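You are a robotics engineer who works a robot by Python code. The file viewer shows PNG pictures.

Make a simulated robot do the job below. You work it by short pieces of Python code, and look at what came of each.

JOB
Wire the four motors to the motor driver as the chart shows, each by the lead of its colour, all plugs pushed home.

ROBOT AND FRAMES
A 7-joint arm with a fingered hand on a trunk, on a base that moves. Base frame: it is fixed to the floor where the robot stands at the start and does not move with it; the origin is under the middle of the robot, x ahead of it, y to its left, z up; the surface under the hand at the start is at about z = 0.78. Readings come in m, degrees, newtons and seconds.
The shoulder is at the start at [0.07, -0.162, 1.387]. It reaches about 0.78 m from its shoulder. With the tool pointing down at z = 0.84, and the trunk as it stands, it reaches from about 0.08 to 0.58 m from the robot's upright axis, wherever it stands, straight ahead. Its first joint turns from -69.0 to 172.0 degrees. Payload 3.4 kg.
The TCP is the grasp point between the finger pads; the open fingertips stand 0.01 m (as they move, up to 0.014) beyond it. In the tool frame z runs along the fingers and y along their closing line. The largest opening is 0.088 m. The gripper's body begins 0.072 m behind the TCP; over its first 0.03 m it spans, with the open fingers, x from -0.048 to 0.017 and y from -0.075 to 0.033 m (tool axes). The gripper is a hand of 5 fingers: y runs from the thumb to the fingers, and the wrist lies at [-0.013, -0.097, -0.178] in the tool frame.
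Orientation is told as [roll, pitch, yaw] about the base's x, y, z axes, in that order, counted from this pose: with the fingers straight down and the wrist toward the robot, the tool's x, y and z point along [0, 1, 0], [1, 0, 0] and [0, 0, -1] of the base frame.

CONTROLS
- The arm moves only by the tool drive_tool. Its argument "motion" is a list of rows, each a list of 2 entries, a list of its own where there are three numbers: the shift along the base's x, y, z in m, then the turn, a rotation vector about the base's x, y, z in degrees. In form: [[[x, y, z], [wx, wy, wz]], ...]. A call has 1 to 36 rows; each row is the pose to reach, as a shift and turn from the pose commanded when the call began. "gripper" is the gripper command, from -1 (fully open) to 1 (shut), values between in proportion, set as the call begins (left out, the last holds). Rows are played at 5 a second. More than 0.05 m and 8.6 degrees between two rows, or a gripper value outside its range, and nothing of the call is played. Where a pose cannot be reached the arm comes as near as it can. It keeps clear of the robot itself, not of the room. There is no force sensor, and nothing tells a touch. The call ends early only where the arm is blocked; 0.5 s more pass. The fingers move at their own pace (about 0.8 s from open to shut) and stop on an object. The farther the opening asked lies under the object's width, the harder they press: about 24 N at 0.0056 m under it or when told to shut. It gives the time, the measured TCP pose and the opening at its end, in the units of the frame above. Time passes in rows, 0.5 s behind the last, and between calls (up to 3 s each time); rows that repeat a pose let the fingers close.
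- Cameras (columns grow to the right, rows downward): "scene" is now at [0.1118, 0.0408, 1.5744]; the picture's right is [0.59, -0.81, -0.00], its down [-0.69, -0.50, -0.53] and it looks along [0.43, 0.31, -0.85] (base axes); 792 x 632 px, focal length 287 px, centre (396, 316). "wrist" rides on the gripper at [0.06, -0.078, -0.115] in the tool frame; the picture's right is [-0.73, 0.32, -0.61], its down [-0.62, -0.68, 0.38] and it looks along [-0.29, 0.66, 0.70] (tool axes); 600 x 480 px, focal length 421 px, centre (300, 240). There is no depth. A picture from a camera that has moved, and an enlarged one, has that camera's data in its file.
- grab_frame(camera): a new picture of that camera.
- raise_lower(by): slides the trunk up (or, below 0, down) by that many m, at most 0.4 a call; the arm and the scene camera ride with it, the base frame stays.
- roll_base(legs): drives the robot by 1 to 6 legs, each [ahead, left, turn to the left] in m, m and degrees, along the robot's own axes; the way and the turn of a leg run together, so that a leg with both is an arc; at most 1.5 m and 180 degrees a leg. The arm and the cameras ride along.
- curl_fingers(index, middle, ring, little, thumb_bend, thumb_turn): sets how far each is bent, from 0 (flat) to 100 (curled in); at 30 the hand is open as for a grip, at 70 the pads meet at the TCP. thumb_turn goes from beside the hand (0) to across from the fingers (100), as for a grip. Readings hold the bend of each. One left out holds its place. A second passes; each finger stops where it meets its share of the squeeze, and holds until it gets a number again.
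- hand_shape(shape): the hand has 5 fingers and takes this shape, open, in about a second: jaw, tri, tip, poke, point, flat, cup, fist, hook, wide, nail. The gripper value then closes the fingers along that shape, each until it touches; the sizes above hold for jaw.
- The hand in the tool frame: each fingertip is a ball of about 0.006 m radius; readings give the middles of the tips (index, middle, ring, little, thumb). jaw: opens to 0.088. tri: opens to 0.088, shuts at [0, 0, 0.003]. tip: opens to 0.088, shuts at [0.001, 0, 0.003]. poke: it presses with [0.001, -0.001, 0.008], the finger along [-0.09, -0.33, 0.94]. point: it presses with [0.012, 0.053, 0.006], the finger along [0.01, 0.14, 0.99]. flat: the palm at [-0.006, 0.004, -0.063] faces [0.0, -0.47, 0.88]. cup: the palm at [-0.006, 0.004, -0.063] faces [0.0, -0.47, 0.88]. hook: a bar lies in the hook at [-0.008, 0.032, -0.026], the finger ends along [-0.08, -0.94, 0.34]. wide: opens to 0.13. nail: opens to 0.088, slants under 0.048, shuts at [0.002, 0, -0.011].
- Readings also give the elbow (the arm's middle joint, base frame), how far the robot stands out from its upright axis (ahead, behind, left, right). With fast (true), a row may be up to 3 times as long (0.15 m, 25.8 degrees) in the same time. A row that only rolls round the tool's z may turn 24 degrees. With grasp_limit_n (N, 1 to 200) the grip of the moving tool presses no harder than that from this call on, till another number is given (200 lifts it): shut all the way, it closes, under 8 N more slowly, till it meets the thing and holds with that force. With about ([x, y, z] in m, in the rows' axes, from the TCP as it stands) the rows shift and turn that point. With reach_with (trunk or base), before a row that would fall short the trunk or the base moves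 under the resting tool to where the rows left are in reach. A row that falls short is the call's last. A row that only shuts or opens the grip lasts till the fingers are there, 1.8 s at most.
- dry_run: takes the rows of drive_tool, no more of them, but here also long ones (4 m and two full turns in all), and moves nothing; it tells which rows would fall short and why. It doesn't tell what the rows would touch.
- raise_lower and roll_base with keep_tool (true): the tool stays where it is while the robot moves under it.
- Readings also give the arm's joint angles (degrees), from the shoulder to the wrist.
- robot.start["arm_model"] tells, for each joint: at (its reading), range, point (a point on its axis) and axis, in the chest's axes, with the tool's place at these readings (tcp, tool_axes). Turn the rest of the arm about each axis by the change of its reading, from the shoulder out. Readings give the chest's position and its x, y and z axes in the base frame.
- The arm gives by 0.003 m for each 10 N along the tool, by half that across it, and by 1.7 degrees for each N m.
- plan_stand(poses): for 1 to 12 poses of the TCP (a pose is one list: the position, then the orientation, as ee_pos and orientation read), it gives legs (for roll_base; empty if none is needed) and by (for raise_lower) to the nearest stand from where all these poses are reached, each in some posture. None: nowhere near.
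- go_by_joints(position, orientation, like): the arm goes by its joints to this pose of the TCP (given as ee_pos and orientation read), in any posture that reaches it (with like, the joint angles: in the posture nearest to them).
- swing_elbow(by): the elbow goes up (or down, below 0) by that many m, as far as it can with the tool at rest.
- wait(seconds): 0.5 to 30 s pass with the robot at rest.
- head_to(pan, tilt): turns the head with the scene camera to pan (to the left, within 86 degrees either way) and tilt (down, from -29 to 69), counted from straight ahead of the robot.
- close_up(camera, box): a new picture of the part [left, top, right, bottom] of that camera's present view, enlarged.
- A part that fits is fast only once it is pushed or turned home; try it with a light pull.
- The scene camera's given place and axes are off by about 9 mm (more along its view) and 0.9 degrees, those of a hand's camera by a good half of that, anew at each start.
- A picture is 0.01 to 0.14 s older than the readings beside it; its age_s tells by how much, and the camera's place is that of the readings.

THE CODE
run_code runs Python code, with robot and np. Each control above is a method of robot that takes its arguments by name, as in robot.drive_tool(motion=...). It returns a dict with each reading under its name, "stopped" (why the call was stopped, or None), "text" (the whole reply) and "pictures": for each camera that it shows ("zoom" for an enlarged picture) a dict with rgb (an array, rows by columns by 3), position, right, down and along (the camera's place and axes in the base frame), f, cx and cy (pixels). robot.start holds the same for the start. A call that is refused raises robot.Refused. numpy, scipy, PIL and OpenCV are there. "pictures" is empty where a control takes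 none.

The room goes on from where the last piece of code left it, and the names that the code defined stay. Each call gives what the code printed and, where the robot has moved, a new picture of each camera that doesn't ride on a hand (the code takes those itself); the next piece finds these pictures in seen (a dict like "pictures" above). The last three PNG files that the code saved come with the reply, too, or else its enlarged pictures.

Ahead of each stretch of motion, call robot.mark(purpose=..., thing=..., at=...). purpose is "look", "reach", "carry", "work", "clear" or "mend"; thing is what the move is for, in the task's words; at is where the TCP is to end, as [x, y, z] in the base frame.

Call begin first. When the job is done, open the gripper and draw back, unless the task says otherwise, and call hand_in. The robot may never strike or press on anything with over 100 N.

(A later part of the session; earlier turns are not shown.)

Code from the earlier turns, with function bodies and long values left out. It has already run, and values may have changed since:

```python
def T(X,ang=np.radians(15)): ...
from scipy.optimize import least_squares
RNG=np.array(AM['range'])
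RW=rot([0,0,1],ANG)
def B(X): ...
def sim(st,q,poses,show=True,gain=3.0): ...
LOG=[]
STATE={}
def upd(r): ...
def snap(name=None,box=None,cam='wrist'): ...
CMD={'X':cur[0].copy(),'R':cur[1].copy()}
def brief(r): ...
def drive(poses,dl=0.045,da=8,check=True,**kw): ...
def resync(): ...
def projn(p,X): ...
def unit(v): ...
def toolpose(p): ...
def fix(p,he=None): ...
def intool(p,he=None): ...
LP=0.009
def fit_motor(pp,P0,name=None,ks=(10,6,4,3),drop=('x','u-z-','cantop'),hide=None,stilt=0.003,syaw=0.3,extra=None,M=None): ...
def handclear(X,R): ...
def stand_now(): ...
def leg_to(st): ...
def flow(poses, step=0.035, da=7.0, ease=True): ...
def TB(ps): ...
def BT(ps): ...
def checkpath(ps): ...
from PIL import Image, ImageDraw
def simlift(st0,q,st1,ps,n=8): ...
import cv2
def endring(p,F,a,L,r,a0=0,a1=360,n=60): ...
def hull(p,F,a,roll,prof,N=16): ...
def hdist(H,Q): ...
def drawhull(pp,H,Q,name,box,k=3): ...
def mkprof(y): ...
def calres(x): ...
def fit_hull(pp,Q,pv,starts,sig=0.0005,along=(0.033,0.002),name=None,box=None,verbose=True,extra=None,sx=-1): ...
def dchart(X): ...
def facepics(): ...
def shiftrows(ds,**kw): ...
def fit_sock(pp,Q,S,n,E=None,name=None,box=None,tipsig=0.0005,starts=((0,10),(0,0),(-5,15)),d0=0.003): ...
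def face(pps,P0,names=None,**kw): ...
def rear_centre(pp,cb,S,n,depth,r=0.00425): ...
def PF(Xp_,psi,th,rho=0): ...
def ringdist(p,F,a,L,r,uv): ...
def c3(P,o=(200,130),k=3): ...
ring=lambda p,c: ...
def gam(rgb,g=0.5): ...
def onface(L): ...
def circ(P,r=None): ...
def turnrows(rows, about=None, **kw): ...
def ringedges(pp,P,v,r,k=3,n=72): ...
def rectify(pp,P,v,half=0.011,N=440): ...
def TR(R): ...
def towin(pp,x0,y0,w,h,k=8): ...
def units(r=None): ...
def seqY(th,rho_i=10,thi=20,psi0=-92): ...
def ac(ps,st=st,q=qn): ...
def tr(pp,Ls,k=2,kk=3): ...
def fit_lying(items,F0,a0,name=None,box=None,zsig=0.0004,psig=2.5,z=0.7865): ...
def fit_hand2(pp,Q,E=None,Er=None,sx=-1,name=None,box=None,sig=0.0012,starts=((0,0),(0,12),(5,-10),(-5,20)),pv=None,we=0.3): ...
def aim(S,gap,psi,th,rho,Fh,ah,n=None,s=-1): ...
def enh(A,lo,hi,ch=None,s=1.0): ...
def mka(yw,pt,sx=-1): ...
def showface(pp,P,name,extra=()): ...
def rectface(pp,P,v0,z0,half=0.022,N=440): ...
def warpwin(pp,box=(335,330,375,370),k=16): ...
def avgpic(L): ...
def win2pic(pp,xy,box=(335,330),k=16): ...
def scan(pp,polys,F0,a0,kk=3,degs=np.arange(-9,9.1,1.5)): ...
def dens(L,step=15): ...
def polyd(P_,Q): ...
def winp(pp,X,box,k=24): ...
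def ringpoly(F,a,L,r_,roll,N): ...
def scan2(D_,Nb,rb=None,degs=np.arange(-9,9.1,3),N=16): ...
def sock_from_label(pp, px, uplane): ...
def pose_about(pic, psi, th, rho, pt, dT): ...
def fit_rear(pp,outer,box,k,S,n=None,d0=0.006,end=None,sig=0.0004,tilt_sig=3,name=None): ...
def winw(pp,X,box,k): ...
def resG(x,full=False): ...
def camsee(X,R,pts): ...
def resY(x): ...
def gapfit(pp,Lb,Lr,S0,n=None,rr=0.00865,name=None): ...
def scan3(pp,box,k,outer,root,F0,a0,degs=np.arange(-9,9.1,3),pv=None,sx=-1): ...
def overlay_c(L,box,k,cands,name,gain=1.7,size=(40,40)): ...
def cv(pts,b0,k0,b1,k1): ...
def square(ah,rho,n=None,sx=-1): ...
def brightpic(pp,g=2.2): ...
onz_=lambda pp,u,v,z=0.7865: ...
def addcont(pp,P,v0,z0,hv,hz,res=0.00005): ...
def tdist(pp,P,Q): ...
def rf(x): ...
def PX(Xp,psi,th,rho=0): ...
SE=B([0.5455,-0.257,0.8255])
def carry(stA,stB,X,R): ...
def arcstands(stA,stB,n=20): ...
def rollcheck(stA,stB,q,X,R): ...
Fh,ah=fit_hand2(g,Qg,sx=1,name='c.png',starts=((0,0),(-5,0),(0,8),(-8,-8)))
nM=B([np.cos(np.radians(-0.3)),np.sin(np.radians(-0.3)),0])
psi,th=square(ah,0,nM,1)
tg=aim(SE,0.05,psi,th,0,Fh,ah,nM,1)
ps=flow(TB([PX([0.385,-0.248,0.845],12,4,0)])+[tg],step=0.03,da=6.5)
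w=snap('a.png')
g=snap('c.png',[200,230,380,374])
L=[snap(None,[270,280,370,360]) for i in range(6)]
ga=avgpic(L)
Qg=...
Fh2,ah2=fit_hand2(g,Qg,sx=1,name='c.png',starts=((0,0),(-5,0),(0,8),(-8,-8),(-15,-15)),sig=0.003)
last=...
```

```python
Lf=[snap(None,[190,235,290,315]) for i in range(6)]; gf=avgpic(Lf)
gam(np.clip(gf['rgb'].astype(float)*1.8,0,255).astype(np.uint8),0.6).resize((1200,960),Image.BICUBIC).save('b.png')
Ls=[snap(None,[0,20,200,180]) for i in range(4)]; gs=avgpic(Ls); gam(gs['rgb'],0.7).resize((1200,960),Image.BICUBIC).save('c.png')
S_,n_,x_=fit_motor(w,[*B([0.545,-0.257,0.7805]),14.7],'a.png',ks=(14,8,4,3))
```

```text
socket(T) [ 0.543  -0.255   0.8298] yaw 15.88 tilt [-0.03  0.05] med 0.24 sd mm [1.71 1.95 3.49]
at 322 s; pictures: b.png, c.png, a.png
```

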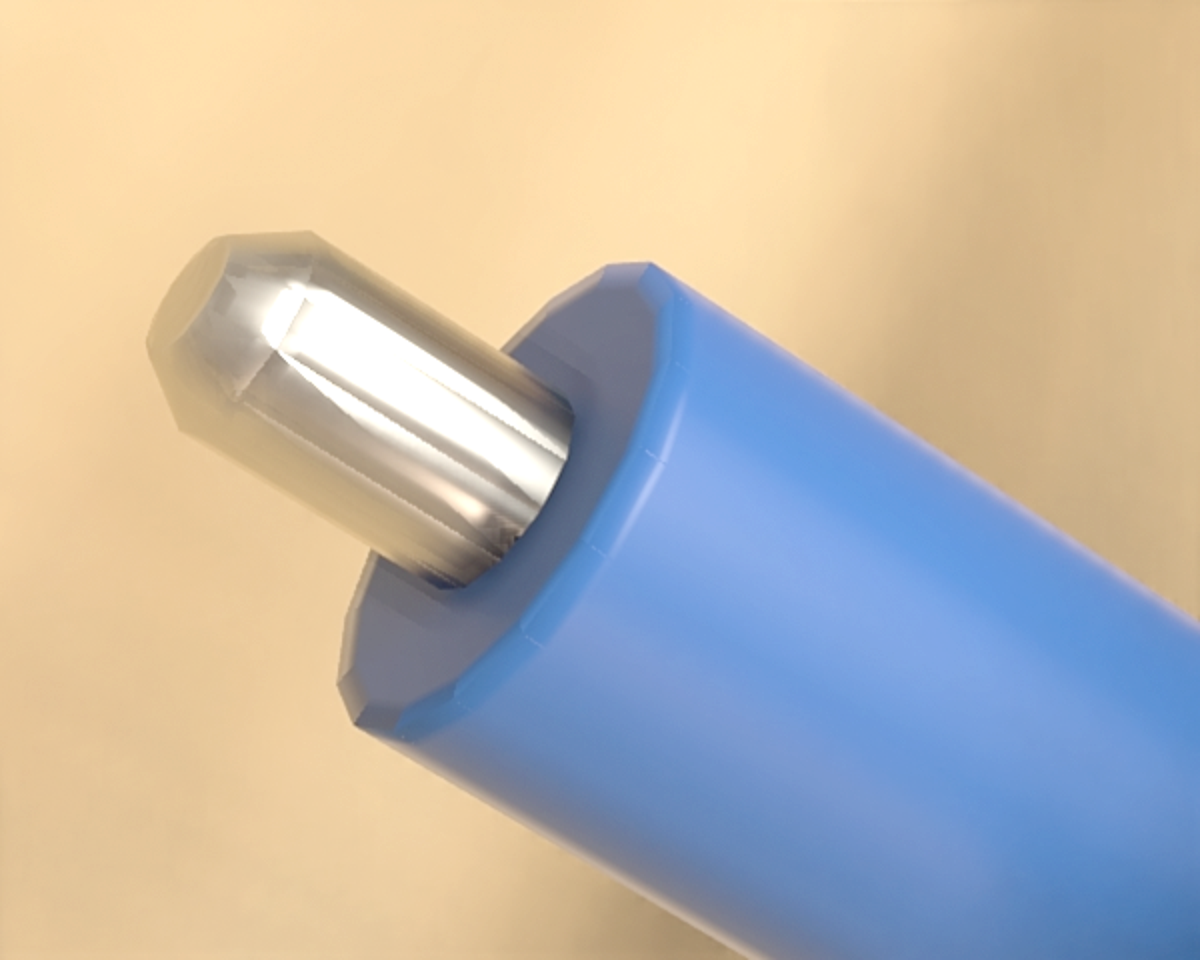

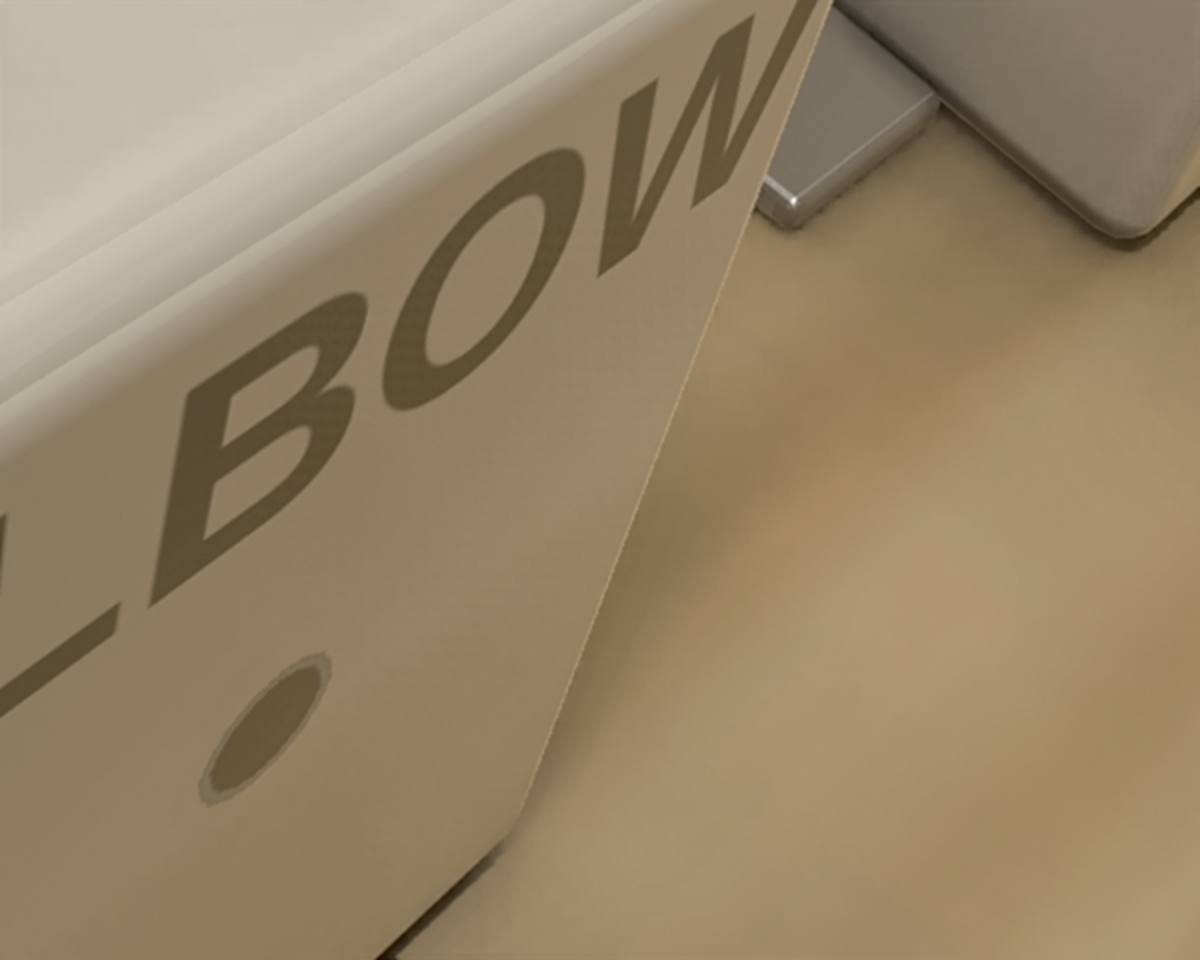

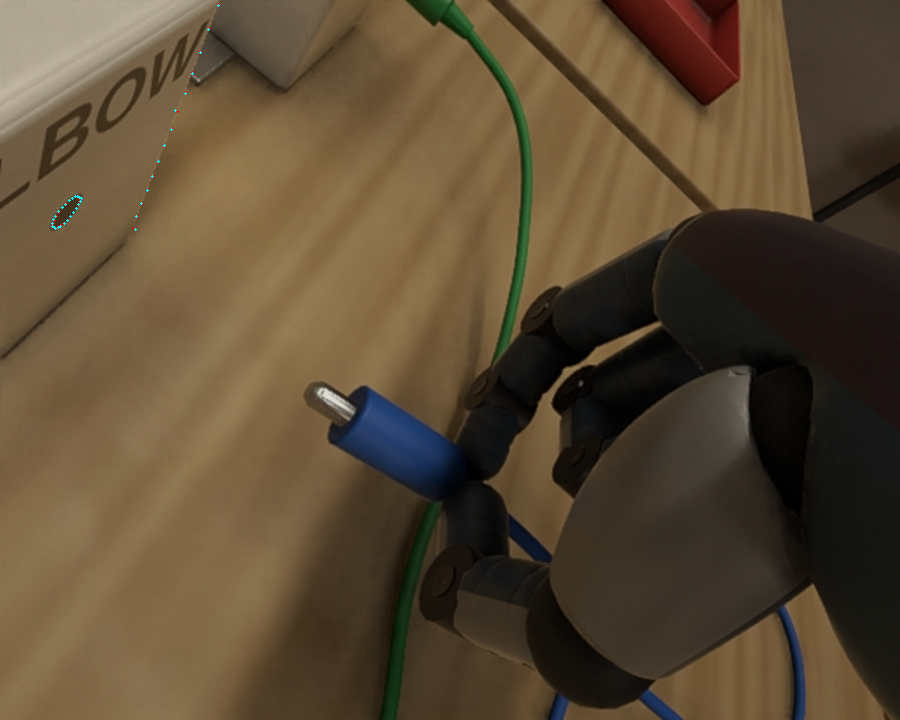

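```python
PROF2=[(0,0.0059),(-0.00076,0.0065),(-0.02524,0.0065),(-0.026,0.0059)]
def ring16(F,a,s,r,roll):
    b1=unit(np.cross(a,[0.1,0.2,1])); b2=np.cross(a,b1); t=roll+np.arange(16)*2*np.pi/16; return F+s*a+r*(np.cos(t)[:,None]*b1+np.sin(t)[:,None]*b2)
def fit_plus(items,verts,F0,a0,free=False,name=None):
    # items: (picture, silhouette points); verts: (picture, outer rim corners, inner rim corners)
    ps=[intool(it[0]) for it in items]; out=[]
    def mk(x):
        pr=PROF2 if not free else [(0,x[6]),(-x[7],0.0065),(-0.026+x[7],0.0065),(-0.026,x[6])]
        return x[:3],unit(np.array([1,x[3],x[4]])),pr
    def res(x):
        F,a,pr=mk(x); o=[]
        for p,(pp,Q) in zip(ps,items):
            e=hdist(hull(p,F,a,x[5],pr),Q)*1400/p['f']; o.append(np.sign(e)*np.sqrt(np.log1p((e/0.5)**2))*0.5*np.sqrt(100/len(e)))
        for pp,Vo,Vi in verts:
            p=intool(pp)
            for V,(s_,r_) in ((Vo,pr[1]),(Vi,pr[0])):
                if len(V):
                    uv=projn(p,ring16(F,a,s_,r_,x[5])); V=np.array(V,float); d=V[:,None]-uv[None]; j=np.linalg.norm(d,axis=2).argmin(1); o.append(d[np.arange(len(V)),j].ravel()*1400/p['f'])
        return np.concatenate(o+([[(x[6]-0.0059)/0.001,(x[7]-0.00076)/0.001]] if free else []))
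    for r1 in np.radians([0,5.6,11.2,16.9]):
        s=least_squares(res,[*F0,a0[1]/a0[0],a0[2]/a0[0],r1]+([0.0059,0.00076] if free else []),x_scale=[1e-3]*3+[0.02,0.02,0.05]+([1e-3,1e-3] if free else [])); out.append((s.cost,s.x,s))
    out.sort(key=lambda o:o[0]); c_,x,s=out[0]; F,a,pr=mk(x); cov=np.linalg.pinv(s.jac.T@s.jac)*max(2*c_/len(s.fun),0.05)
    print('cost %.1f'%c_,'F',(F*1e3).round(1),'yaw/pitch',np.degrees(np.arcsin(a[1:])).round(1),'tip',((F+LP*a)*1e3).round(1),'pinch',((F-0.031*a)*1e3).round(1),'sd',(np.sqrt(np.diag(cov))[:3]*1e3).round(2),np.degrees(np.sqrt(np.diag(cov))[3:5]).round(1),(x[6:]*1e3).round(2))
    if name:
        pp=verts[0][0] if verts else items[0][0]; p=intool(pp); drawhull(pp,hull(p,F,a,x[5],pr),np.vstack([projn(p,ring16(F,a,s_,r_,x[5])) for s_,r_ in pr[:2]]+[projn(p,endring(p,F,a,L_,r_)[0]) for L_,r_ in ((0,0.00275),(-0.0075,0.00275),(-0.009,0.0016))]),name,[0,0,600,480],k=2)
    return F,a
Vo=np.array([(688,372),(665,463),(611,558),(542,647),(470,710),(356,722),(650,262)])/2
Vi=np.array([(645,450),(590,543),(522,633),(453,695)])/2
Qf=tr(gf,[[(680,283),(1190,613)],[(420,755),(735,950)],[(338,678),(346,620)],[(349,608),(370,556)],[(507,342),(548,304)],[(558,295),(602,268)],[(612,264),(645,262)],[(340,690),(353,716)]],k=2,kk=4)
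Qg=tr(g,[[(155,95),(338,211)],[(70,221),(272,340)],[(288,349),(310,349)]],k=1,kk=5)
Qr=tr(ga,[[(425,205),(478,248)],[(488,270),(497,335)],[(494,360),(484,420)],[(478,440),(448,500)],[(190,655),(240,665)],[(255,664),(300,648)]],k=2,kk=4)
for fr in (False,True): Fh,ah=fit_plus([(gf,Qf),(g,Qg),(ga,Qr)],[(gf,Vo,Vi)],Fh2,ah2,free=fr,name='b.png')
# the hole
Qo=tr(gs,[[(200,795),(210,765),(240,720),(280,678),(312,656)],[(330,660),(322,690),(292,735),(255,775),(220,802)]],k=2,kk=2)
Qi=tr(gs,[[(211,785),(220,760),(245,722),(280,686),(308,666)],[(321,670),(313,695),(288,730),(255,767),(225,790)]],k=2,kk=2)
for Q_ in (Qo,Qi):
    el=cv2.fitEllipse(Q_.astype(np.float32)); print(el, onz_(fix(gs),el[0][0],el[0][1],0.825))
```

```text
cost 120.9 F [ 35.9 -11.2 -11.3] yaw/pitch [-9.9 -4.3] tip [ 44.7 -12.7 -12. ] pinch [ 5.4 -5.9 -9. ] sd [0.04 0.09 0.13] [0.1 0.1] []
cost 57.3 F [ 35.3 -10.1 -10. ] yaw/pitch [-9.7 -4.8] tip [ 44.2 -11.6 -10.7] pinch [ 4.9 -4.9 -7.4] sd [0.03 0.06 0.08] [0.1 0.1] [6.29 0.31]
((132.37637329101562, 365.12506103515625), (23.457040786743164, 94.06958770751953), 40.016136169433594) [ 0.5446 -0.258   0.825 ]
((132.5608673095703, 364.3085632324219), (22.733684539794922, 82.17109680175781), 40.5355339050293) [ 0.5446 -0.2581  0.825 ]
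at 322 s; pictures: b.png
```

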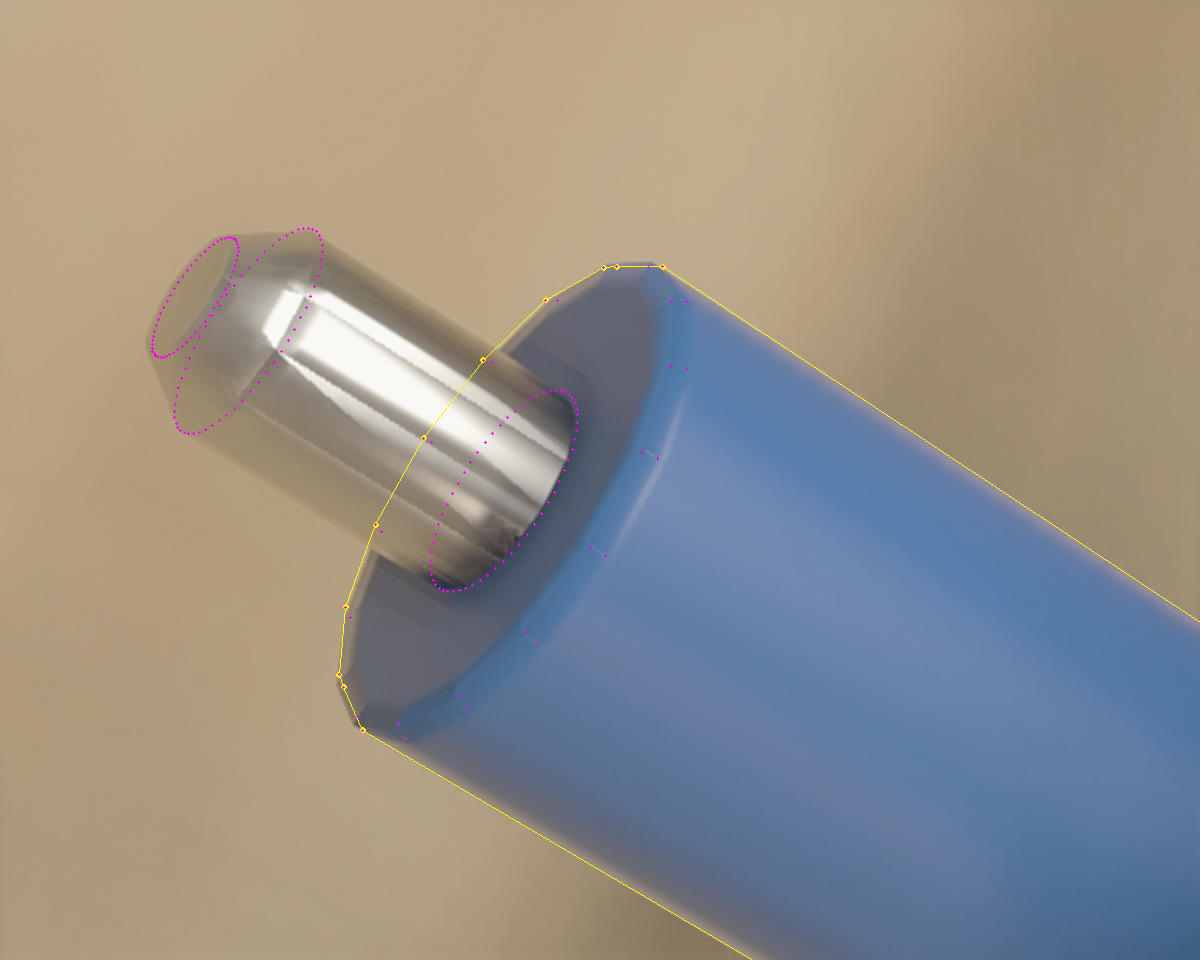

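```python
def fit_plus(items,verts,F0,a0,free=False,name=None,pr0=None,rolls=(0,5.6,11.2,16.9)):
    ps=[intool(it[0]) for it in items]; out=[]; pr0=pr0 or PROF2
    def mk(x):
        pr=pr0 if not free else [(0,x[6]),(-x[7],0.0065),(-x[8]+x[10],0.0065),(-x[8],x[9])]
        return x[:3],unit(np.array([1,x[3],x[4]])),pr
    p0=[0.0061,0.0004,0.026,0.0059,0.00076]
    def res(x):
        F,a,pr=mk(x); o=[]
        for p,(pp,Q) in zip(ps,items):
            e=hdist(hull(p,F,a,x[5],pr),Q)*1400/p['f']; o.append(np.sign(e)*np.sqrt(np.log1p((e/0.5)**2))*0.5*np.sqrt(100/len(e)))
        for pp,Vo,Vi in verts:
            p=intool(pp)
            for V,(s_,r_) in ((Vo,pr[1]),(Vi,pr[0])):
                if len(V):
                    uv=projn(p,ring16(F,a,s_,r_,x[5])); V=np.array(V,float); d=V[:,None]-uv[None]; j=np.linalg.norm(d,axis=2).argmin(1); o.append(d[np.arange(len(V)),j].ravel()*1400/p['f']*0.5)
        return np.concatenate(o+([(x[6:]-p0)/0.001] if free else []))
    for r1 in np.radians(rolls):
        s=least_squares(res,[*F0,a0[1]/a0[0],a0[2]/a0[0],r1]+(p0 if free else []),x_scale=[1e-3]*3+[0.02,0.02,0.05]+([1e-3]*5 if free else [])); out.append((s.cost,s.x,s))
    out.sort(key=lambda o:o[0]); c_,x,s=out[0]; F,a,pr=mk(x)
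    print('cost %.1f'%c_,'F',(F*1e3).round(1),'yaw/pitch',np.degrees(np.arcsin(a[1:])).round(1),'tip',((F+LP*a)*1e3).round(1),'pinch',((F-0.031*a)*1e3).round(1),(x[6:]*1e3).round(2))
    if name:
        pp=verts[0][0] if verts else items[0][0]; p=intool(pp); drawhull(pp,hull(p,F,a,x[5],pr),np.vstack([projn(p,ring16(F,a,s_,r_,x[5])) for s_,r_ in pr[:2]]+[projn(p,endring(p,F,a,L_,r_)[0]) for L_,r_ in ((0,0.00275),(-0.0075,0.00275),(-0.009,0.0016))]),name,[0,0,600,480],k=2)
    global LASTFIT; LASTFIT=(x,pr)
    return F,a
Vo=np.array([(688,372),(665,463),(611,558),(542,647),(470,710)])/2
Fh,ah=fit_plus([(gf,Qf),(g,Qg),(ga,Qr)],[(gf,Vo,Vi)],Fh,ah,free=True,name='b.png')
x,pr=LASTFIT; p=intool(ga); ga2=dict(ga); ga2['rgb']=np.clip(ga['rgb']*2.0,0,255).astype(np.uint8); drawhull(ga2,hull(p,Fh,ah,x[5],pr),Qr,'c.png',[0,0,600,480],k=2)
Fa,aa=fit_plus([(gf,Qf),(g,Qg),(ga,Qr)],[],Fh,ah,free=True)
```

```text
cost 30.0 F [34.9 -9.  -8.4] yaw/pitch [-9.3 -4. ] tip [ 43.7 -10.5  -9.1] pinch [ 4.4 -4.  -6.3] [ 6.48  0.53 26.2   6.36  0.74]
cost 26.8 F [35.  -9.3 -8.8] yaw/pitch [-8.8 -3.2] tip [ 43.9 -10.7  -9.3] pinch [ 4.4 -4.5 -7. ] [ 6.52  0.4  26.09  6.15  0.56]
at 322 s; pictures: b.png, c.png
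```

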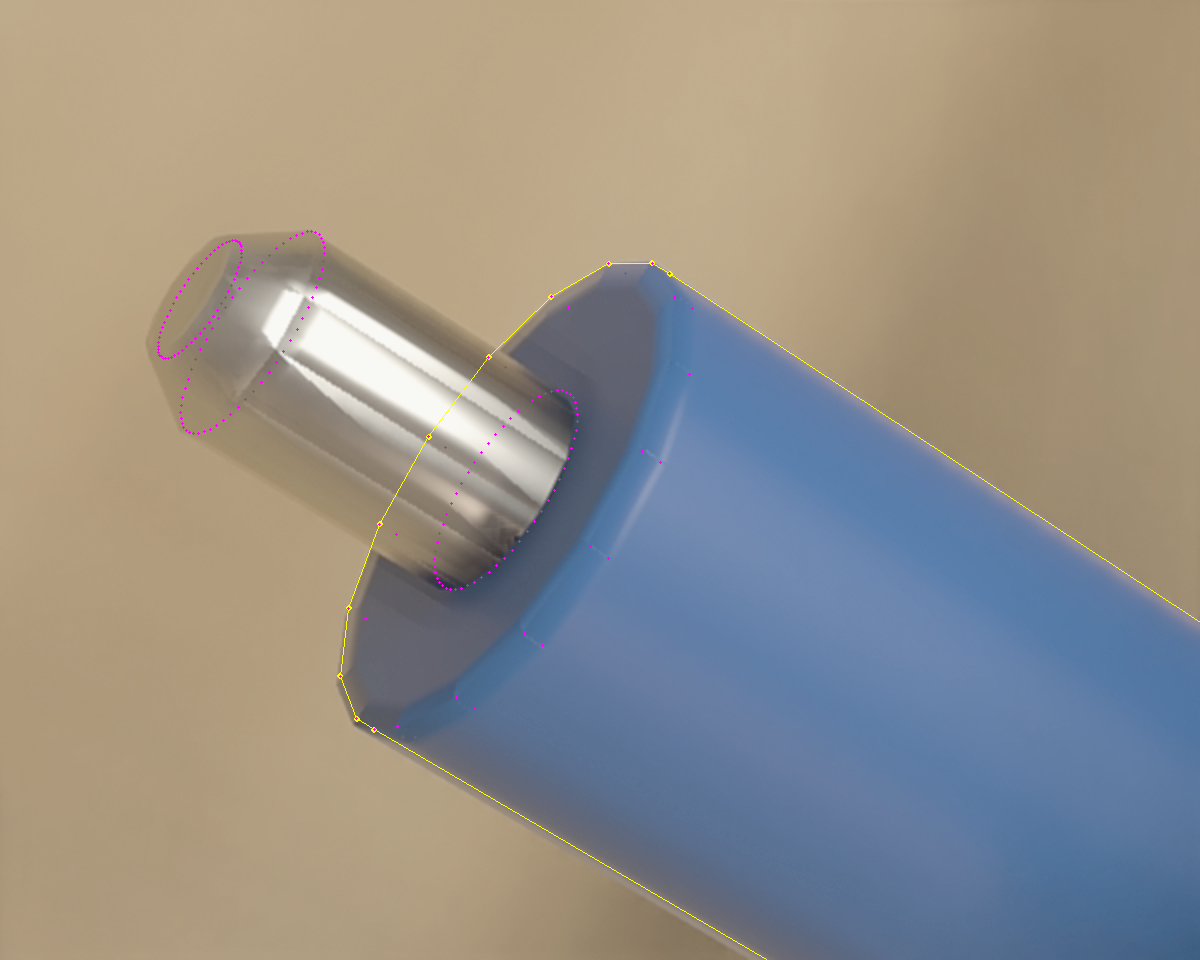

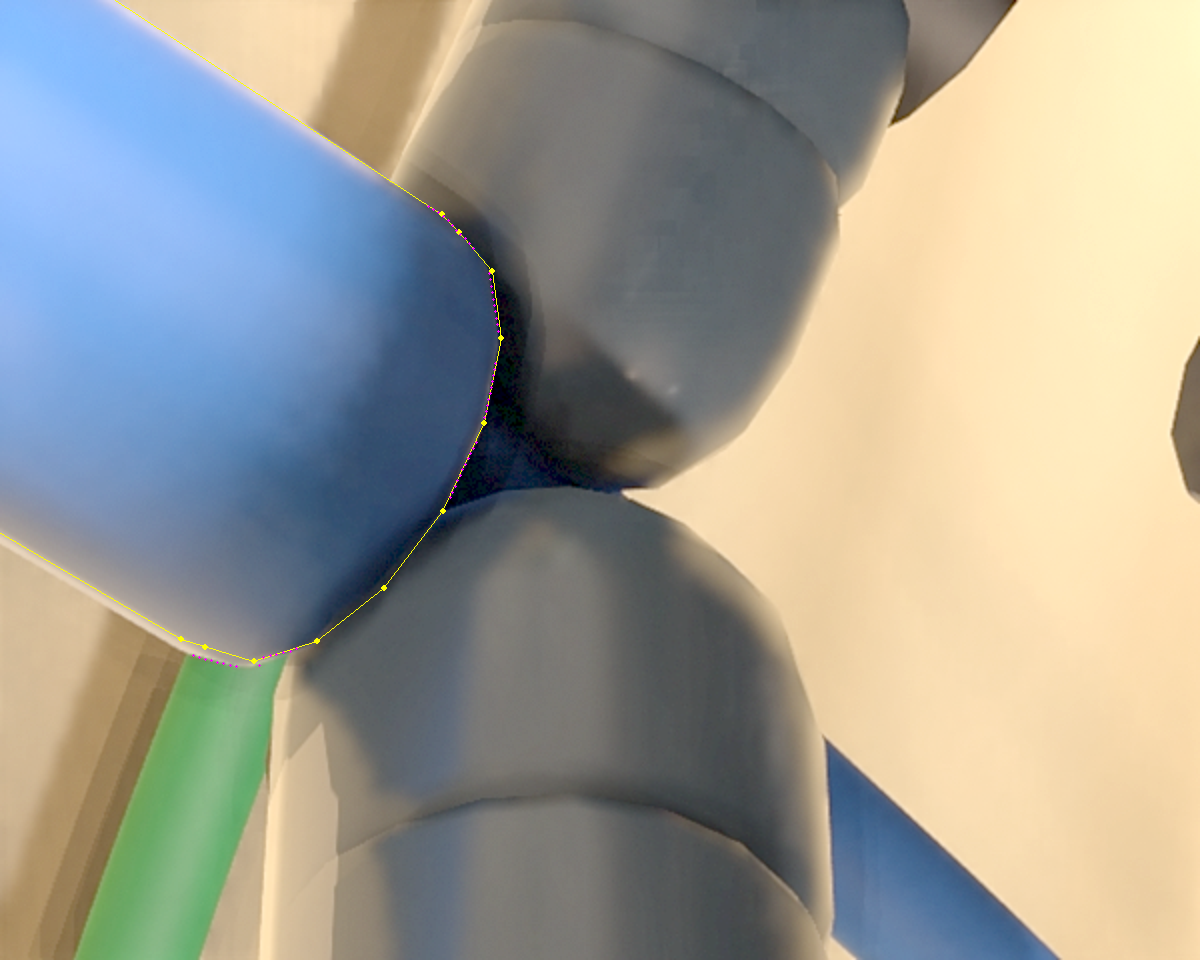

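```python
import matplotlib; matplotlib.use('Agg'); import matplotlib.pyplot as plt
```

```text
Traceback (most recent call last):
  File "code399", line 1, in <module>
    import matplotlib; matplotlib.use('Agg'); import matplotlib.pyplot as plt
    ^^^^^^^^^^^^^^^^^
ModuleNotFoundError: No module named 'matplotlib'
at 322 s; pictures: none, as the robot has not moved
```

```python
gm=avgpic([snap(None,[215,250,315,330]) for i in range(10)])
def strips(pp,F,a,roll,pr,name,hw=10,k=8,gain=1.8):
    p=intool(pp); H=hull(p,F,a,roll,pr); E=np.roll(H,-1,0)-H; Ln=np.linalg.norm(E,axis=1); ims=[]; geo=[]
    for i in np.argsort(-Ln)[:2]:
        d=E[i]/Ln[i]; nr=np.array([d[1],-d[0]]); nr*=np.sign((H[i]-H.mean(0))@nr)
        A_,B_=H[i],H[i]+E[i]
        if A_[0]>B_[0]: A_,B_=B_,A_
        s=np.linspace(0,1,1200); t=(np.arange(2*hw*k)/k-hw)
        P=A_+s[None,:,None]*(B_-A_)+t[:,None,None]*nr
        im=cv2.remap(pp['rgb'].astype(np.float32),(P[...,0]-0.5).astype(np.float32),(P[...,1]-0.5).astype(np.float32),cv2.INTER_CUBIC); geo.append((A_,B_,nr,t,im.copy()))
        im=np.array(gam(np.clip(im*gain,0,255).astype(np.uint8),0.7)); im[hw*k,::12]=[255,0,0]; ims.append(im)
    Image.fromarray(np.vstack(ims)).save(name); return geo
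geo=strips(gm,Fh,ah,x[5],pr,'b.png',hw=15,k=10)
for A_,B_,nr,t,im in geo:
    print(A_.round(),B_.round())
    for c0 in (100,400,700,950):
        pf_=im[:,c0:c0+60].mean(1); print(c0,[tuple(pf_[j].round().astype(int)[[0,2]].tolist()) for j in range(110,240,10)])
```

```text
[ 37. 275.] [421. 500.]
100 [(46, 50), (50, 50), (55, 50), (62, 52), (70, 55), (79, 58), (86, 59), (92, 57), (113, 67), (125, 72), (125, 68), (125, 67), (125, 67)]
400 [(46, 50), (49, 50), (55, 50), (61, 52), (69, 54), (77, 57), (86, 62), (90, 61), (85, 52), (77, 41), (78, 39), (79, 40), (79, 40)]
700 [(47, 48), (49, 47), (54, 48), (61, 49), (69, 51), (77, 55), (86, 59), (91, 61), (86, 54), (73, 40), (71, 37), (72, 37), (72, 37)]
950 [(47, 39), (49, 39), (54, 41), (61, 44), (68, 47), (77, 51), (86, 56), (90, 59), (88, 55), (77, 43), (74, 39), (75, 39), (75, 39)]
[185.  47.] [551. 287.]
100 [(60, 102), (68, 102), (76, 100), (83, 91), (104, 88), (129, 86), (133, 75), (132, 71), (132, 71), (133, 71), (133, 71), (133, 71), (133, 71)]
400 [(61, 101), (68, 101), (76, 101), (82, 95), (87, 80), (89, 61), (92, 50), (93, 47), (93, 46), (94, 47), (94, 47), (94, 47), (94, 47)]
700 [(60, 97), (68, 97), (76, 97), (81, 90), (86, 76), (89, 60), (92, 51), (93, 49), (93, 49), (94, 49), (94, 49), (95, 50), (95, 49)]
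950 [(55, 86), (63, 86), (69, 85), (74, 79), (74, 63), (70, 43), (71, 34), (72, 32), (72, 32), (72, 32), (73, 32), (73, 32), (72, 32)]
at 322 s; pictures: b.png
```

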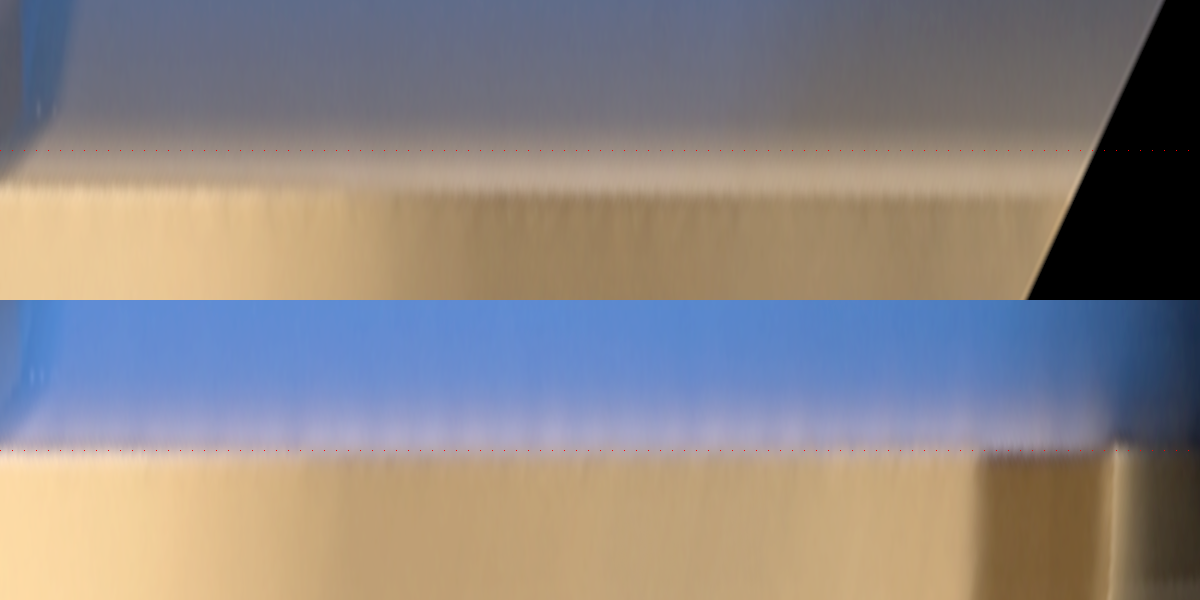

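```python
def sidepts(geo,offs):
    o=[]
    for (A_,B_,nr,t,im),of in zip(geo,offs):
        c=np.linspace(of[0][0],of[-1][0],30); d=np.interp(c,[a for a,b in of],[b for a,b in of])
        o.append(A_+(c/1199)[:,None]*(B_-A_)+d[:,None]*nr)
    return np.vstack(o)
Qs=sidepts(geo,[[(30,3.6),(500,4.2),(1000,4.5)],[(30,0.5),(1050,0.4)]])
Qf=tr(gf,[[(338,678),(346,620)],[(349,608),(370,556)],[(507,342),(548,304)],[(558,295),(602,268)],[(612,264),(645,262)],[(340,690),(353,716)]],k=2,kk=2)
PROF3=[(0,0.0065),(-0.00053,0.0065),(-0.02524,0.0065),(-0.026,0.0059)]
Vi2=np.vstack([Vi,np.array([(650,262),(607,265),(552,299),(347,615),(338,684),(356,722)])/2])
Fh,ah=fit_plus([(gf,Qf),(gm,Qs),(ga,Qr)],[(gf,Vo,Vi2)],Fh,ah,pr0=PROF3,name='b.png')
x,pr=LASTFIT; p=intool(ga); drawhull(ga2,hull(p,Fh,ah,x[5],pr),Qr,'c.png',[0,0,600,480],k=2)
Fa,aa=fit_plus([(gf,Qf),(gm,Qs),(ga,Qr)],[(gf,Vo,Vi2)],Fh,ah,free=True)
```

```text
cost 7.5 F [ 35.3 -10.   -9.8] yaw/pitch [-8.9 -3.5] tip [ 44.1 -11.4 -10.4] pinch [ 4.7 -5.2 -8. ] []
cost 4.7 F [ 35.3 -10.1 -10. ] yaw/pitch [-8.8 -3.4] tip [ 44.2 -11.5 -10.5] pinch [ 4.7 -5.3 -8.1] [ 6.47  0.57 25.79  6.11  0.63]
at 322 s; pictures: b.png, c.png
```

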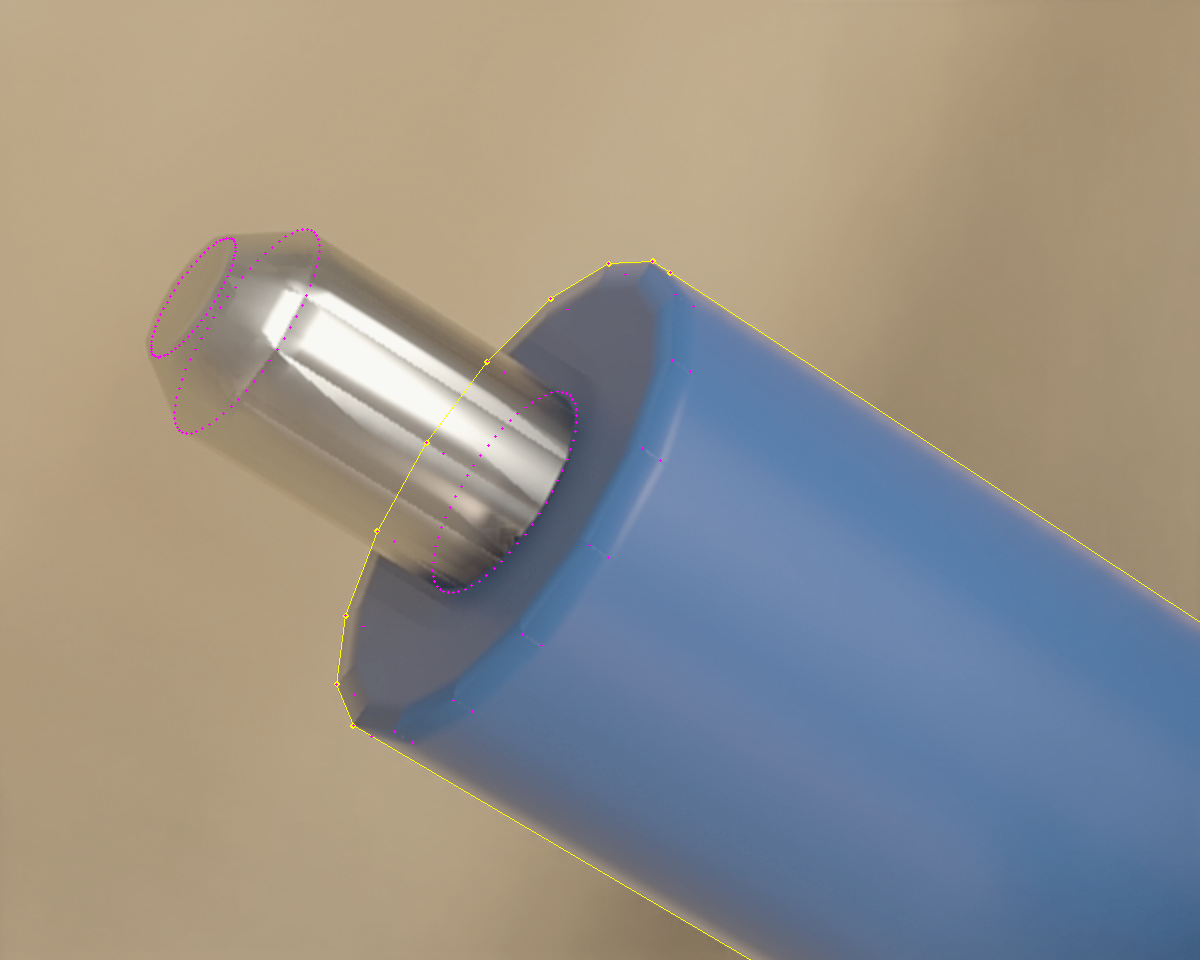

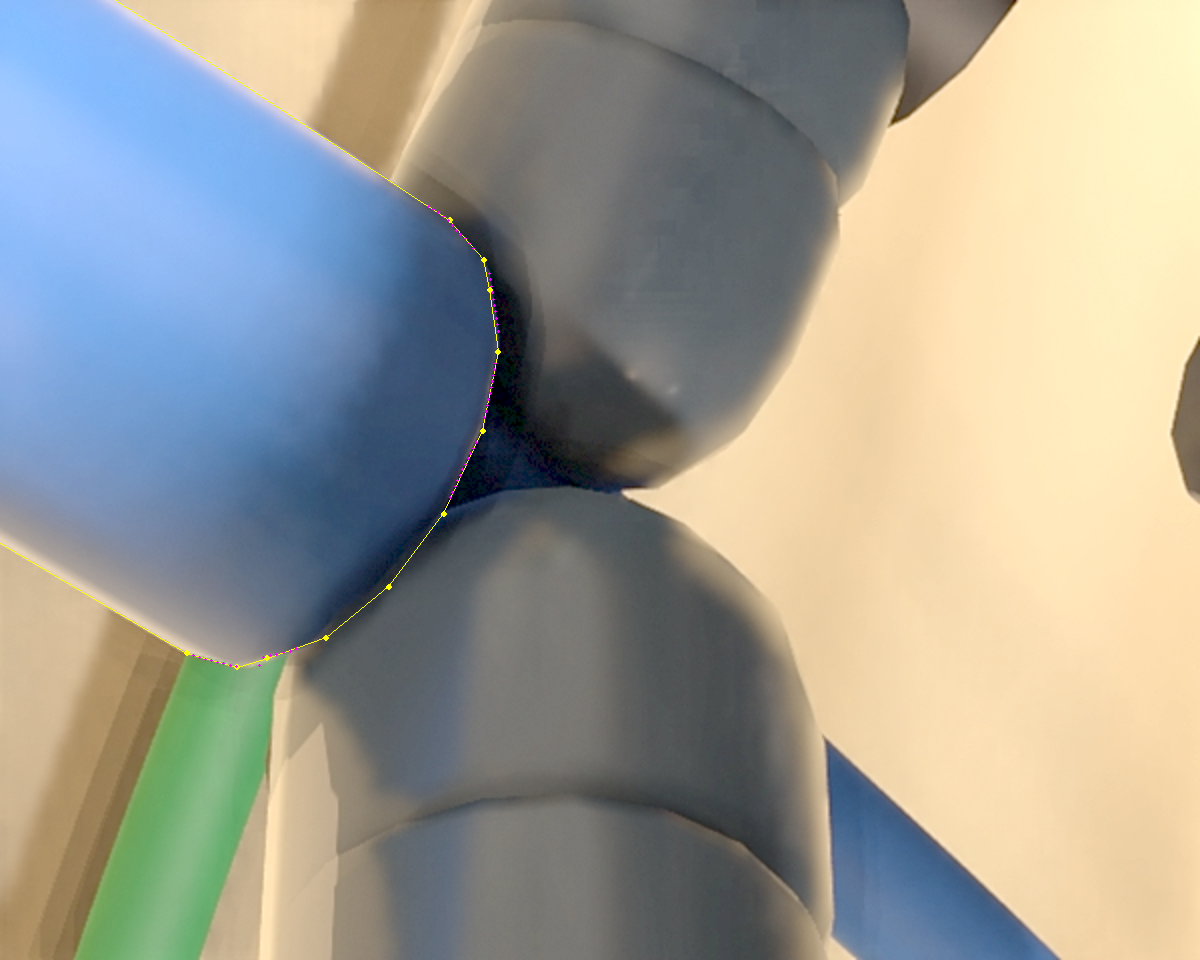

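```python
S0=B([0.5446,-0.258,0.825]); wE0,gsE0,elE0=w,gs,el
psi,th=square(ah,0,nM,1); print(psi,th)
tg=aim(S0,0.012,psi,th,0,Fh,ah,nM,1); tgf=aim(S0,-0.02,psi,th,0,Fh,ah,nM,1)
print(T(tg[0]),handclear(T(aim(S0,-0.009,psi,th,0,Fh,ah,nM,1)[0]),RW.T@tg[1]))
q_,wst=sim(stand_now(),STATE['joint angles'],BT([tg,tgf]),gain=0); print(RNG.tolist())
if wst[0]>6:
    Xt,Rt=toolpose(w); dX=CMD['X']-Xt; dR=CMD['R']@Rt.T
    ps=flow([(tg[0]+dX,dR@tg[1])],step=0.012,da=3); r=drive(ps)
    snap(); w=snap('a.png'); g=snap('c.png',[200,230,380,374]); print(w['tips'])
```

```text
-9.161080320154863 -3.4929101201731836
[ 0.4867 -0.2621  0.8173] {'cam': 43, 'bar': 50, 'little': 53, 'palm': 14, 'fing': 20}
   [ 0.4867 -0.2621  0.8173] [ 20.  25.   7.  28. -17. -65. 109.] mar 12 clear 0.06 err 0.0 elbow [ 0.31 -0.12  1.17]
   [ 0.5187 -0.2622  0.8173] [ 34.  26.   5.   6. -21. -55. 111.] mar 4 clear 0.054 err 0.0177 elbow [ 0.36 -0.1   1.21]
[[-66.0, 170.0], [-23.0, 147.0], [-147.0, 147.0], [2.0, 144.0], [-164.0, 164.0], [-81.0, 81.0], [-172.0, 172.0]]
at 322 s; pictures: none, as the robot has not moved
```

```python
s0=stand_now(); qn=STATE['joint angles']; cur=(T(CMD['X']),RW.T@CMD['R'])
import io,contextlib
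for dz in (0,-0.02,-0.04,-0.06):
  for rho in (-10,0,10):
    s1=(s0[0],s0[1],s0[2],s0[3]+dz)
    with contextlib.redirect_stdout(io.StringIO()): q1=simlift(s0,qn,s1,cur)
    ps_,th_=square(ah,rho,nM,1)
    A_=aim(S0,0.012,ps_,th_,rho,Fh,ah,nM,1); B_=aim(S0,-0.022,ps_,th_,rho,Fh,ah,nM,1)
    qa,wa=sim(s1,q1,BT([A_]),show=False,gain=0); qb,wb=sim(s1,qa,BT([B_]),show=False,gain=0)
    print(dz,rho,round(ps_,1),round(th_,1),q1.round(),qa.round(),qb.round(),np.round(wa,3),np.round(wb,3),min(handclear(T(aim(S0,-0.009,ps_,th_,rho,Fh,ah,nM,1)[0]),RW.T@A_[1]).values()))
```

```text
0 -10 -9.3 -5.1 [ -0.  22.  10.  56. -16. -67. 110.] [ 18.  27.  12.  31.  -5. -64.  99.] [ 32.  29.   9.   8.  -9. -54.  98.] [13.942  0.06   0.   ] [5.812 0.051 0.017] 17
0 0 -9.2 -3.5 [ -0.  22.  10.  56. -16. -67. 110.] [ 20.  25.   7.  28. -17. -65. 109.] [ 35.  26.   5.   2. -21. -53. 112.] [13.217  0.06   0.   ] [0.451 0.054 0.021] 14
0 10 -9.3 -1.9 [ -0.  22.  10.  56. -16. -67. 110.] [ 28.  22.   2.  12. -29. -61. 123.] [ 29.  23.   4.  15. -30. -64. 118.] [9.671 0.049 0.003] [12.619  0.049  0.028] 11
-0.02 -10 -9.3 -5.1 [ -3.  23.  11.  64. -14. -72. 108.] [ 13.  27.  13.  44.  -4. -72.  97.] [ 31.  29.   8.  13.  -8. -58.  98.] [8.191 0.06  0.   ] [11.388  0.039  0.   ] 17
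-0.02 0 -9.2 -3.5 [ -3.  23.  11.  64. -14. -72. 108.] [ 14.  25.   9.  42. -15. -73. 107.] [ 32.  26.   4.  11. -19. -59. 110.] [7.355 0.06  0.   ] [9.468 0.041 0.002] 14
-0.02 10 -9.3 -1.9 [ -3.  23.  11.  64. -14. -72. 108.] [ 17.  22.   5.  35. -25. -74. 116.] [ 27.  23.   3.  21. -27. -68. 117.] [6.18  0.062 0.   ] [13.171  0.051  0.013] 11
-0.04 -10 -9.3 -5.1 [ -5.  23.  12.  71. -13. -76. 106.] [  9.  27.  14.  53.  -2. -78.  97.] [ 21.  29.  11.  36.  -5. -72.  96.] [2.861 0.06  0.   ] [5.455 0.039 0.   ] 17
-0.04 0 -9.2 -3.5 [ -5.  23.  12.  71. -13. -76. 106.] [ 10.  25.  10.  52. -13. -79. 105.] [ 22.  26.   7.  35. -15. -73. 105.] [1.521 0.06  0.   ] [4.219 0.039 0.   ] 14
-0.04 10 -9.3 -1.9 [ -5.  23.  12.  71. -13. -76. 106.] [ 13.  23.   6.  47. -24. -80. 113.] [ 26.  24.   3.  26. -26. -72. 115.] [0.515 0.062 0.   ] [3.72  0.042 0.   ] 11
-0.06 -10 -9.3 -5.1 [ -7.  24.  13.  77. -12. -81. 105.] [  7.  28.  16.  60.  -2. -81.  96.] [ 17.  29.  13.  46.  -4. -79.  95.] [0.    0.058 0.017] [2.406 0.039 0.   ] 17
-0.06 0 -9.2 -3.5 [ -7.  24.  13.  77. -12. -81. 105.] [  8.  25.  13.  60. -14. -81. 102.] [ 18.  26.  11.  46. -15. -79. 102.] [0.    0.058 0.025] [1.501 0.039 0.   ] 14
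-0.06 10 -9.3 -1.9 [ -7.  24.  13.  77. -12. -81. 105.] [ 10.  21.  12.  56. -27. -81. 107.] [ 20.  23.  10.  41. -29. -79. 109.] [0.    0.06  0.026] [1.824 0.042 0.   ] 11
at 322 s; pictures: none, as the robot has not moved
```

```python
res=[]
A_=aim(S0,0.012,psi,th,0,Fh,ah,nM,1); B_=aim(S0,-0.022,psi,th,0,Fh,ah,nM,1)
for u_ in (0.025,0.04):
 for v_ in (0.085,0.05,0.02,-0.02):
  for hd in (20.8,30,40,50):
   for z_ in (s0[3],1.44):
    s1=(u_,v_,hd,z_)
    with contextlib.redirect_stdout(io.StringIO()): q1=simlift(s0,qn,s1,cur)
    qa,wa=sim(s1,q1,BT([A_]),show=False,gain=0); qb,wb=sim(s1,qa,BT([B_]),show=False,gain=0)
    m1=np.minimum(q1-RNG[:,0],RNG[:,1]-q1).min()
    if max(wa[2],wb[2])<1e-3: res.append((min(m1,wa[0],wb[0]),min(wa[1],wb[1]),s1,q1.round(),qb.round()))
res.sort(key=lambda o:-o[0])
for o in res[:16]: print(round(o[0]),round(o[1],3),o[2],o[3],o[4])
print([ (round(o[0]),o[2]) for o in res if o[2][3]<1.43][:10])
```

```text
13 0.039 (0.04, 0.085, 40, 1.419) [-21.  24.  26.  62.  -5. -64. 115.] [  7.  35.  20.  22.  -5. -59. 109.]
13 0.039 (0.04, 0.02, 50, 1.44) [-23.  20.  28.  61.  -7. -65. 123.] [  1.  33.  25.  24.  -4. -60. 116.]
13 0.039 (0.025, 0.05, 50, 1.419) [-25.  23.  31.  62.  -3. -65. 119.] [  0.  37.  26.  22.  -1. -59. 111.]
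12 0.039 (0.04, 0.085, 30, 1.419) [-12.  24.  18.  62. -11. -67. 113.] [ 20.  31.  12.  16. -13. -58. 110.]
11 0.04 (0.04, 0.085, 50, 1.419) [-29.  23.  32.  60.  -0. -60. 117.] [  0.  39.  27.  13.   2. -52. 108.]
11 0.039 (0.04, 0.05, 50, 1.419) [-28.  21.  31.  65.  -3. -66. 120.] [ -7.  33.  28.  34.   1. -65. 112.]
11 0.039 (0.04, 0.02, 40, 1.44) [-15.  20.  21.  62. -12. -68. 121.] [ 11.  29.  18.  23. -11. -62. 116.]
10 0.039 (0.025, 0.05, 40, 1.419) [-17.  23.  23.  63.  -8. -68. 117.] [ 10.  33.  19.  24.  -8. -62. 112.]
9 0.039 (0.025, -0.02, 50, 1.44) [-18.  19.  26.  62.  -9. -70. 124.] [  7.  31.  23.  22.  -7. -63. 118.]
8 0.039 (0.025, 0.02, 50, 1.419) [-24.  21.  29.  66.  -5. -69. 121.] [ -2.  33.  27.  33.  -2. -67. 114.]
8 0.039 (0.04, 0.05, 40, 1.419) [-20.  22.  24.  67.  -8. -69. 117.] [  3.  31.  21.  35.  -6. -68. 112.]
8 0.04 (0.025, -0.02, 40, 1.44) [-11.  18.  18.  62. -15. -72. 122.] [ 20.  28.  15.  15. -15. -61. 120.]
7 0.039 (0.04, -0.02, 50, 1.44) [-21.  17.  26.  65. -10. -70. 125.] [ -0.  28.  25.  35.  -6. -68. 119.]
7 0.039 (0.04, 0.05, 20.8, 1.419) [ -3.  19.   9.  64. -18. -72. 112.] [ 28.  22.   5.  17. -21. -62. 114.]
7 0.039 (0.04, 0.05, 30, 1.419) [-11.  21.  16.  66. -13. -71. 115.] [ 14.  27.  13.  31. -13. -68. 112.]
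6 0.039 (0.04, 0.02, 50, 1.419) [-26.  19.  29.  69.  -6. -70. 121.] [ -7.  31.  28.  41.  -1. -70. 115.]
[(13, (0.04, 0.085, 40, 1.419)), (13, (0.025, 0.05, 50, 1.419)), (12, (0.04, 0.085, 30, 1.419)), (11, (0.04, 0.085, 50, 1.419)), (11, (0.04, 0.05, 50, 1.419)), (10, (0.025, 0.05, 40, 1.419)), (8, (0.025, 0.02, 50, 1.419)), (8, (0.04, 0.05, 40, 1.419)), (7, (0.04, 0.05, 20.8, 1.419)), (7, (0.04, 0.05, 30, 1.419))]
at 322 s; pictures: none, as the robot has not moved
```

```python
s1=(0.038,0.085,37,s0[3])
robot.mark(purpose='carry',thing='blue lead, left plug, to the ELBOW motor',at=aim(S0,0.0,psi,th,0,Fh,ah,nM,1)[0].tolist())
r=upd(robot.roll_base(legs=[leg_to(s1)],keep_tool=True)); brief(r); resync(); print(stand_now())
snap(); w=snap('a.png'); g=snap('c.png',[200,230,380,374]); gs=avgpic([snap(None,[0,20,200,180]) for i in range(3)]); gam(gs['rgb'],0.7).resize((1200,960),Image.BICUBIC).save('b.png')
print(sim(stand_now(),STATE['joint angles'],BT([A_,B_]),gain=0))
```

```text
t 324.8 stopped None tcp(T) [ 0.4498 -0.2645  0.8148] ori [2.9, 0.1, -78.1] w 0.0001 q [-19.7, 23.9, 23.6, 64.3, -7.0, -65.9, 114.9]
   elbow(T) [ 0.2188 -0.1519  1.1476] base [0.016, 0.0904, 51.9] chest z 1.418 bend [76.0, 99.0, 100.0, 100.0, 50.0, 100.0]
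(np.float64(0.038852054897892965), np.float64(0.08317858997489144), 36.9, 1.418)
   [ 0.4867 -0.2621  0.8173] [ -4.  30.  21.  44.  -5. -69. 110.] mar 12 clear 0.06 err 0.0 elbow [ 0.3  -0.13  1.15]
   [ 0.5207 -0.2623  0.8173] [ 10.  34.  18.  23.  -7. -60. 109.] mar 15 clear 0.039 err 0.0 elbow [ 0.35 -0.1   1.18]
(array([  9.9424,  33.728 ,  17.6527,  23.3488,  -7.2835, -60.1583, 109.3931]), (np.float64(12.133729015066535), np.float64(0.03934186191133844), np.float64(1.1600344966548197e-06)))
at 325 s; pictures: scene, a.png, c.png, b.png
```

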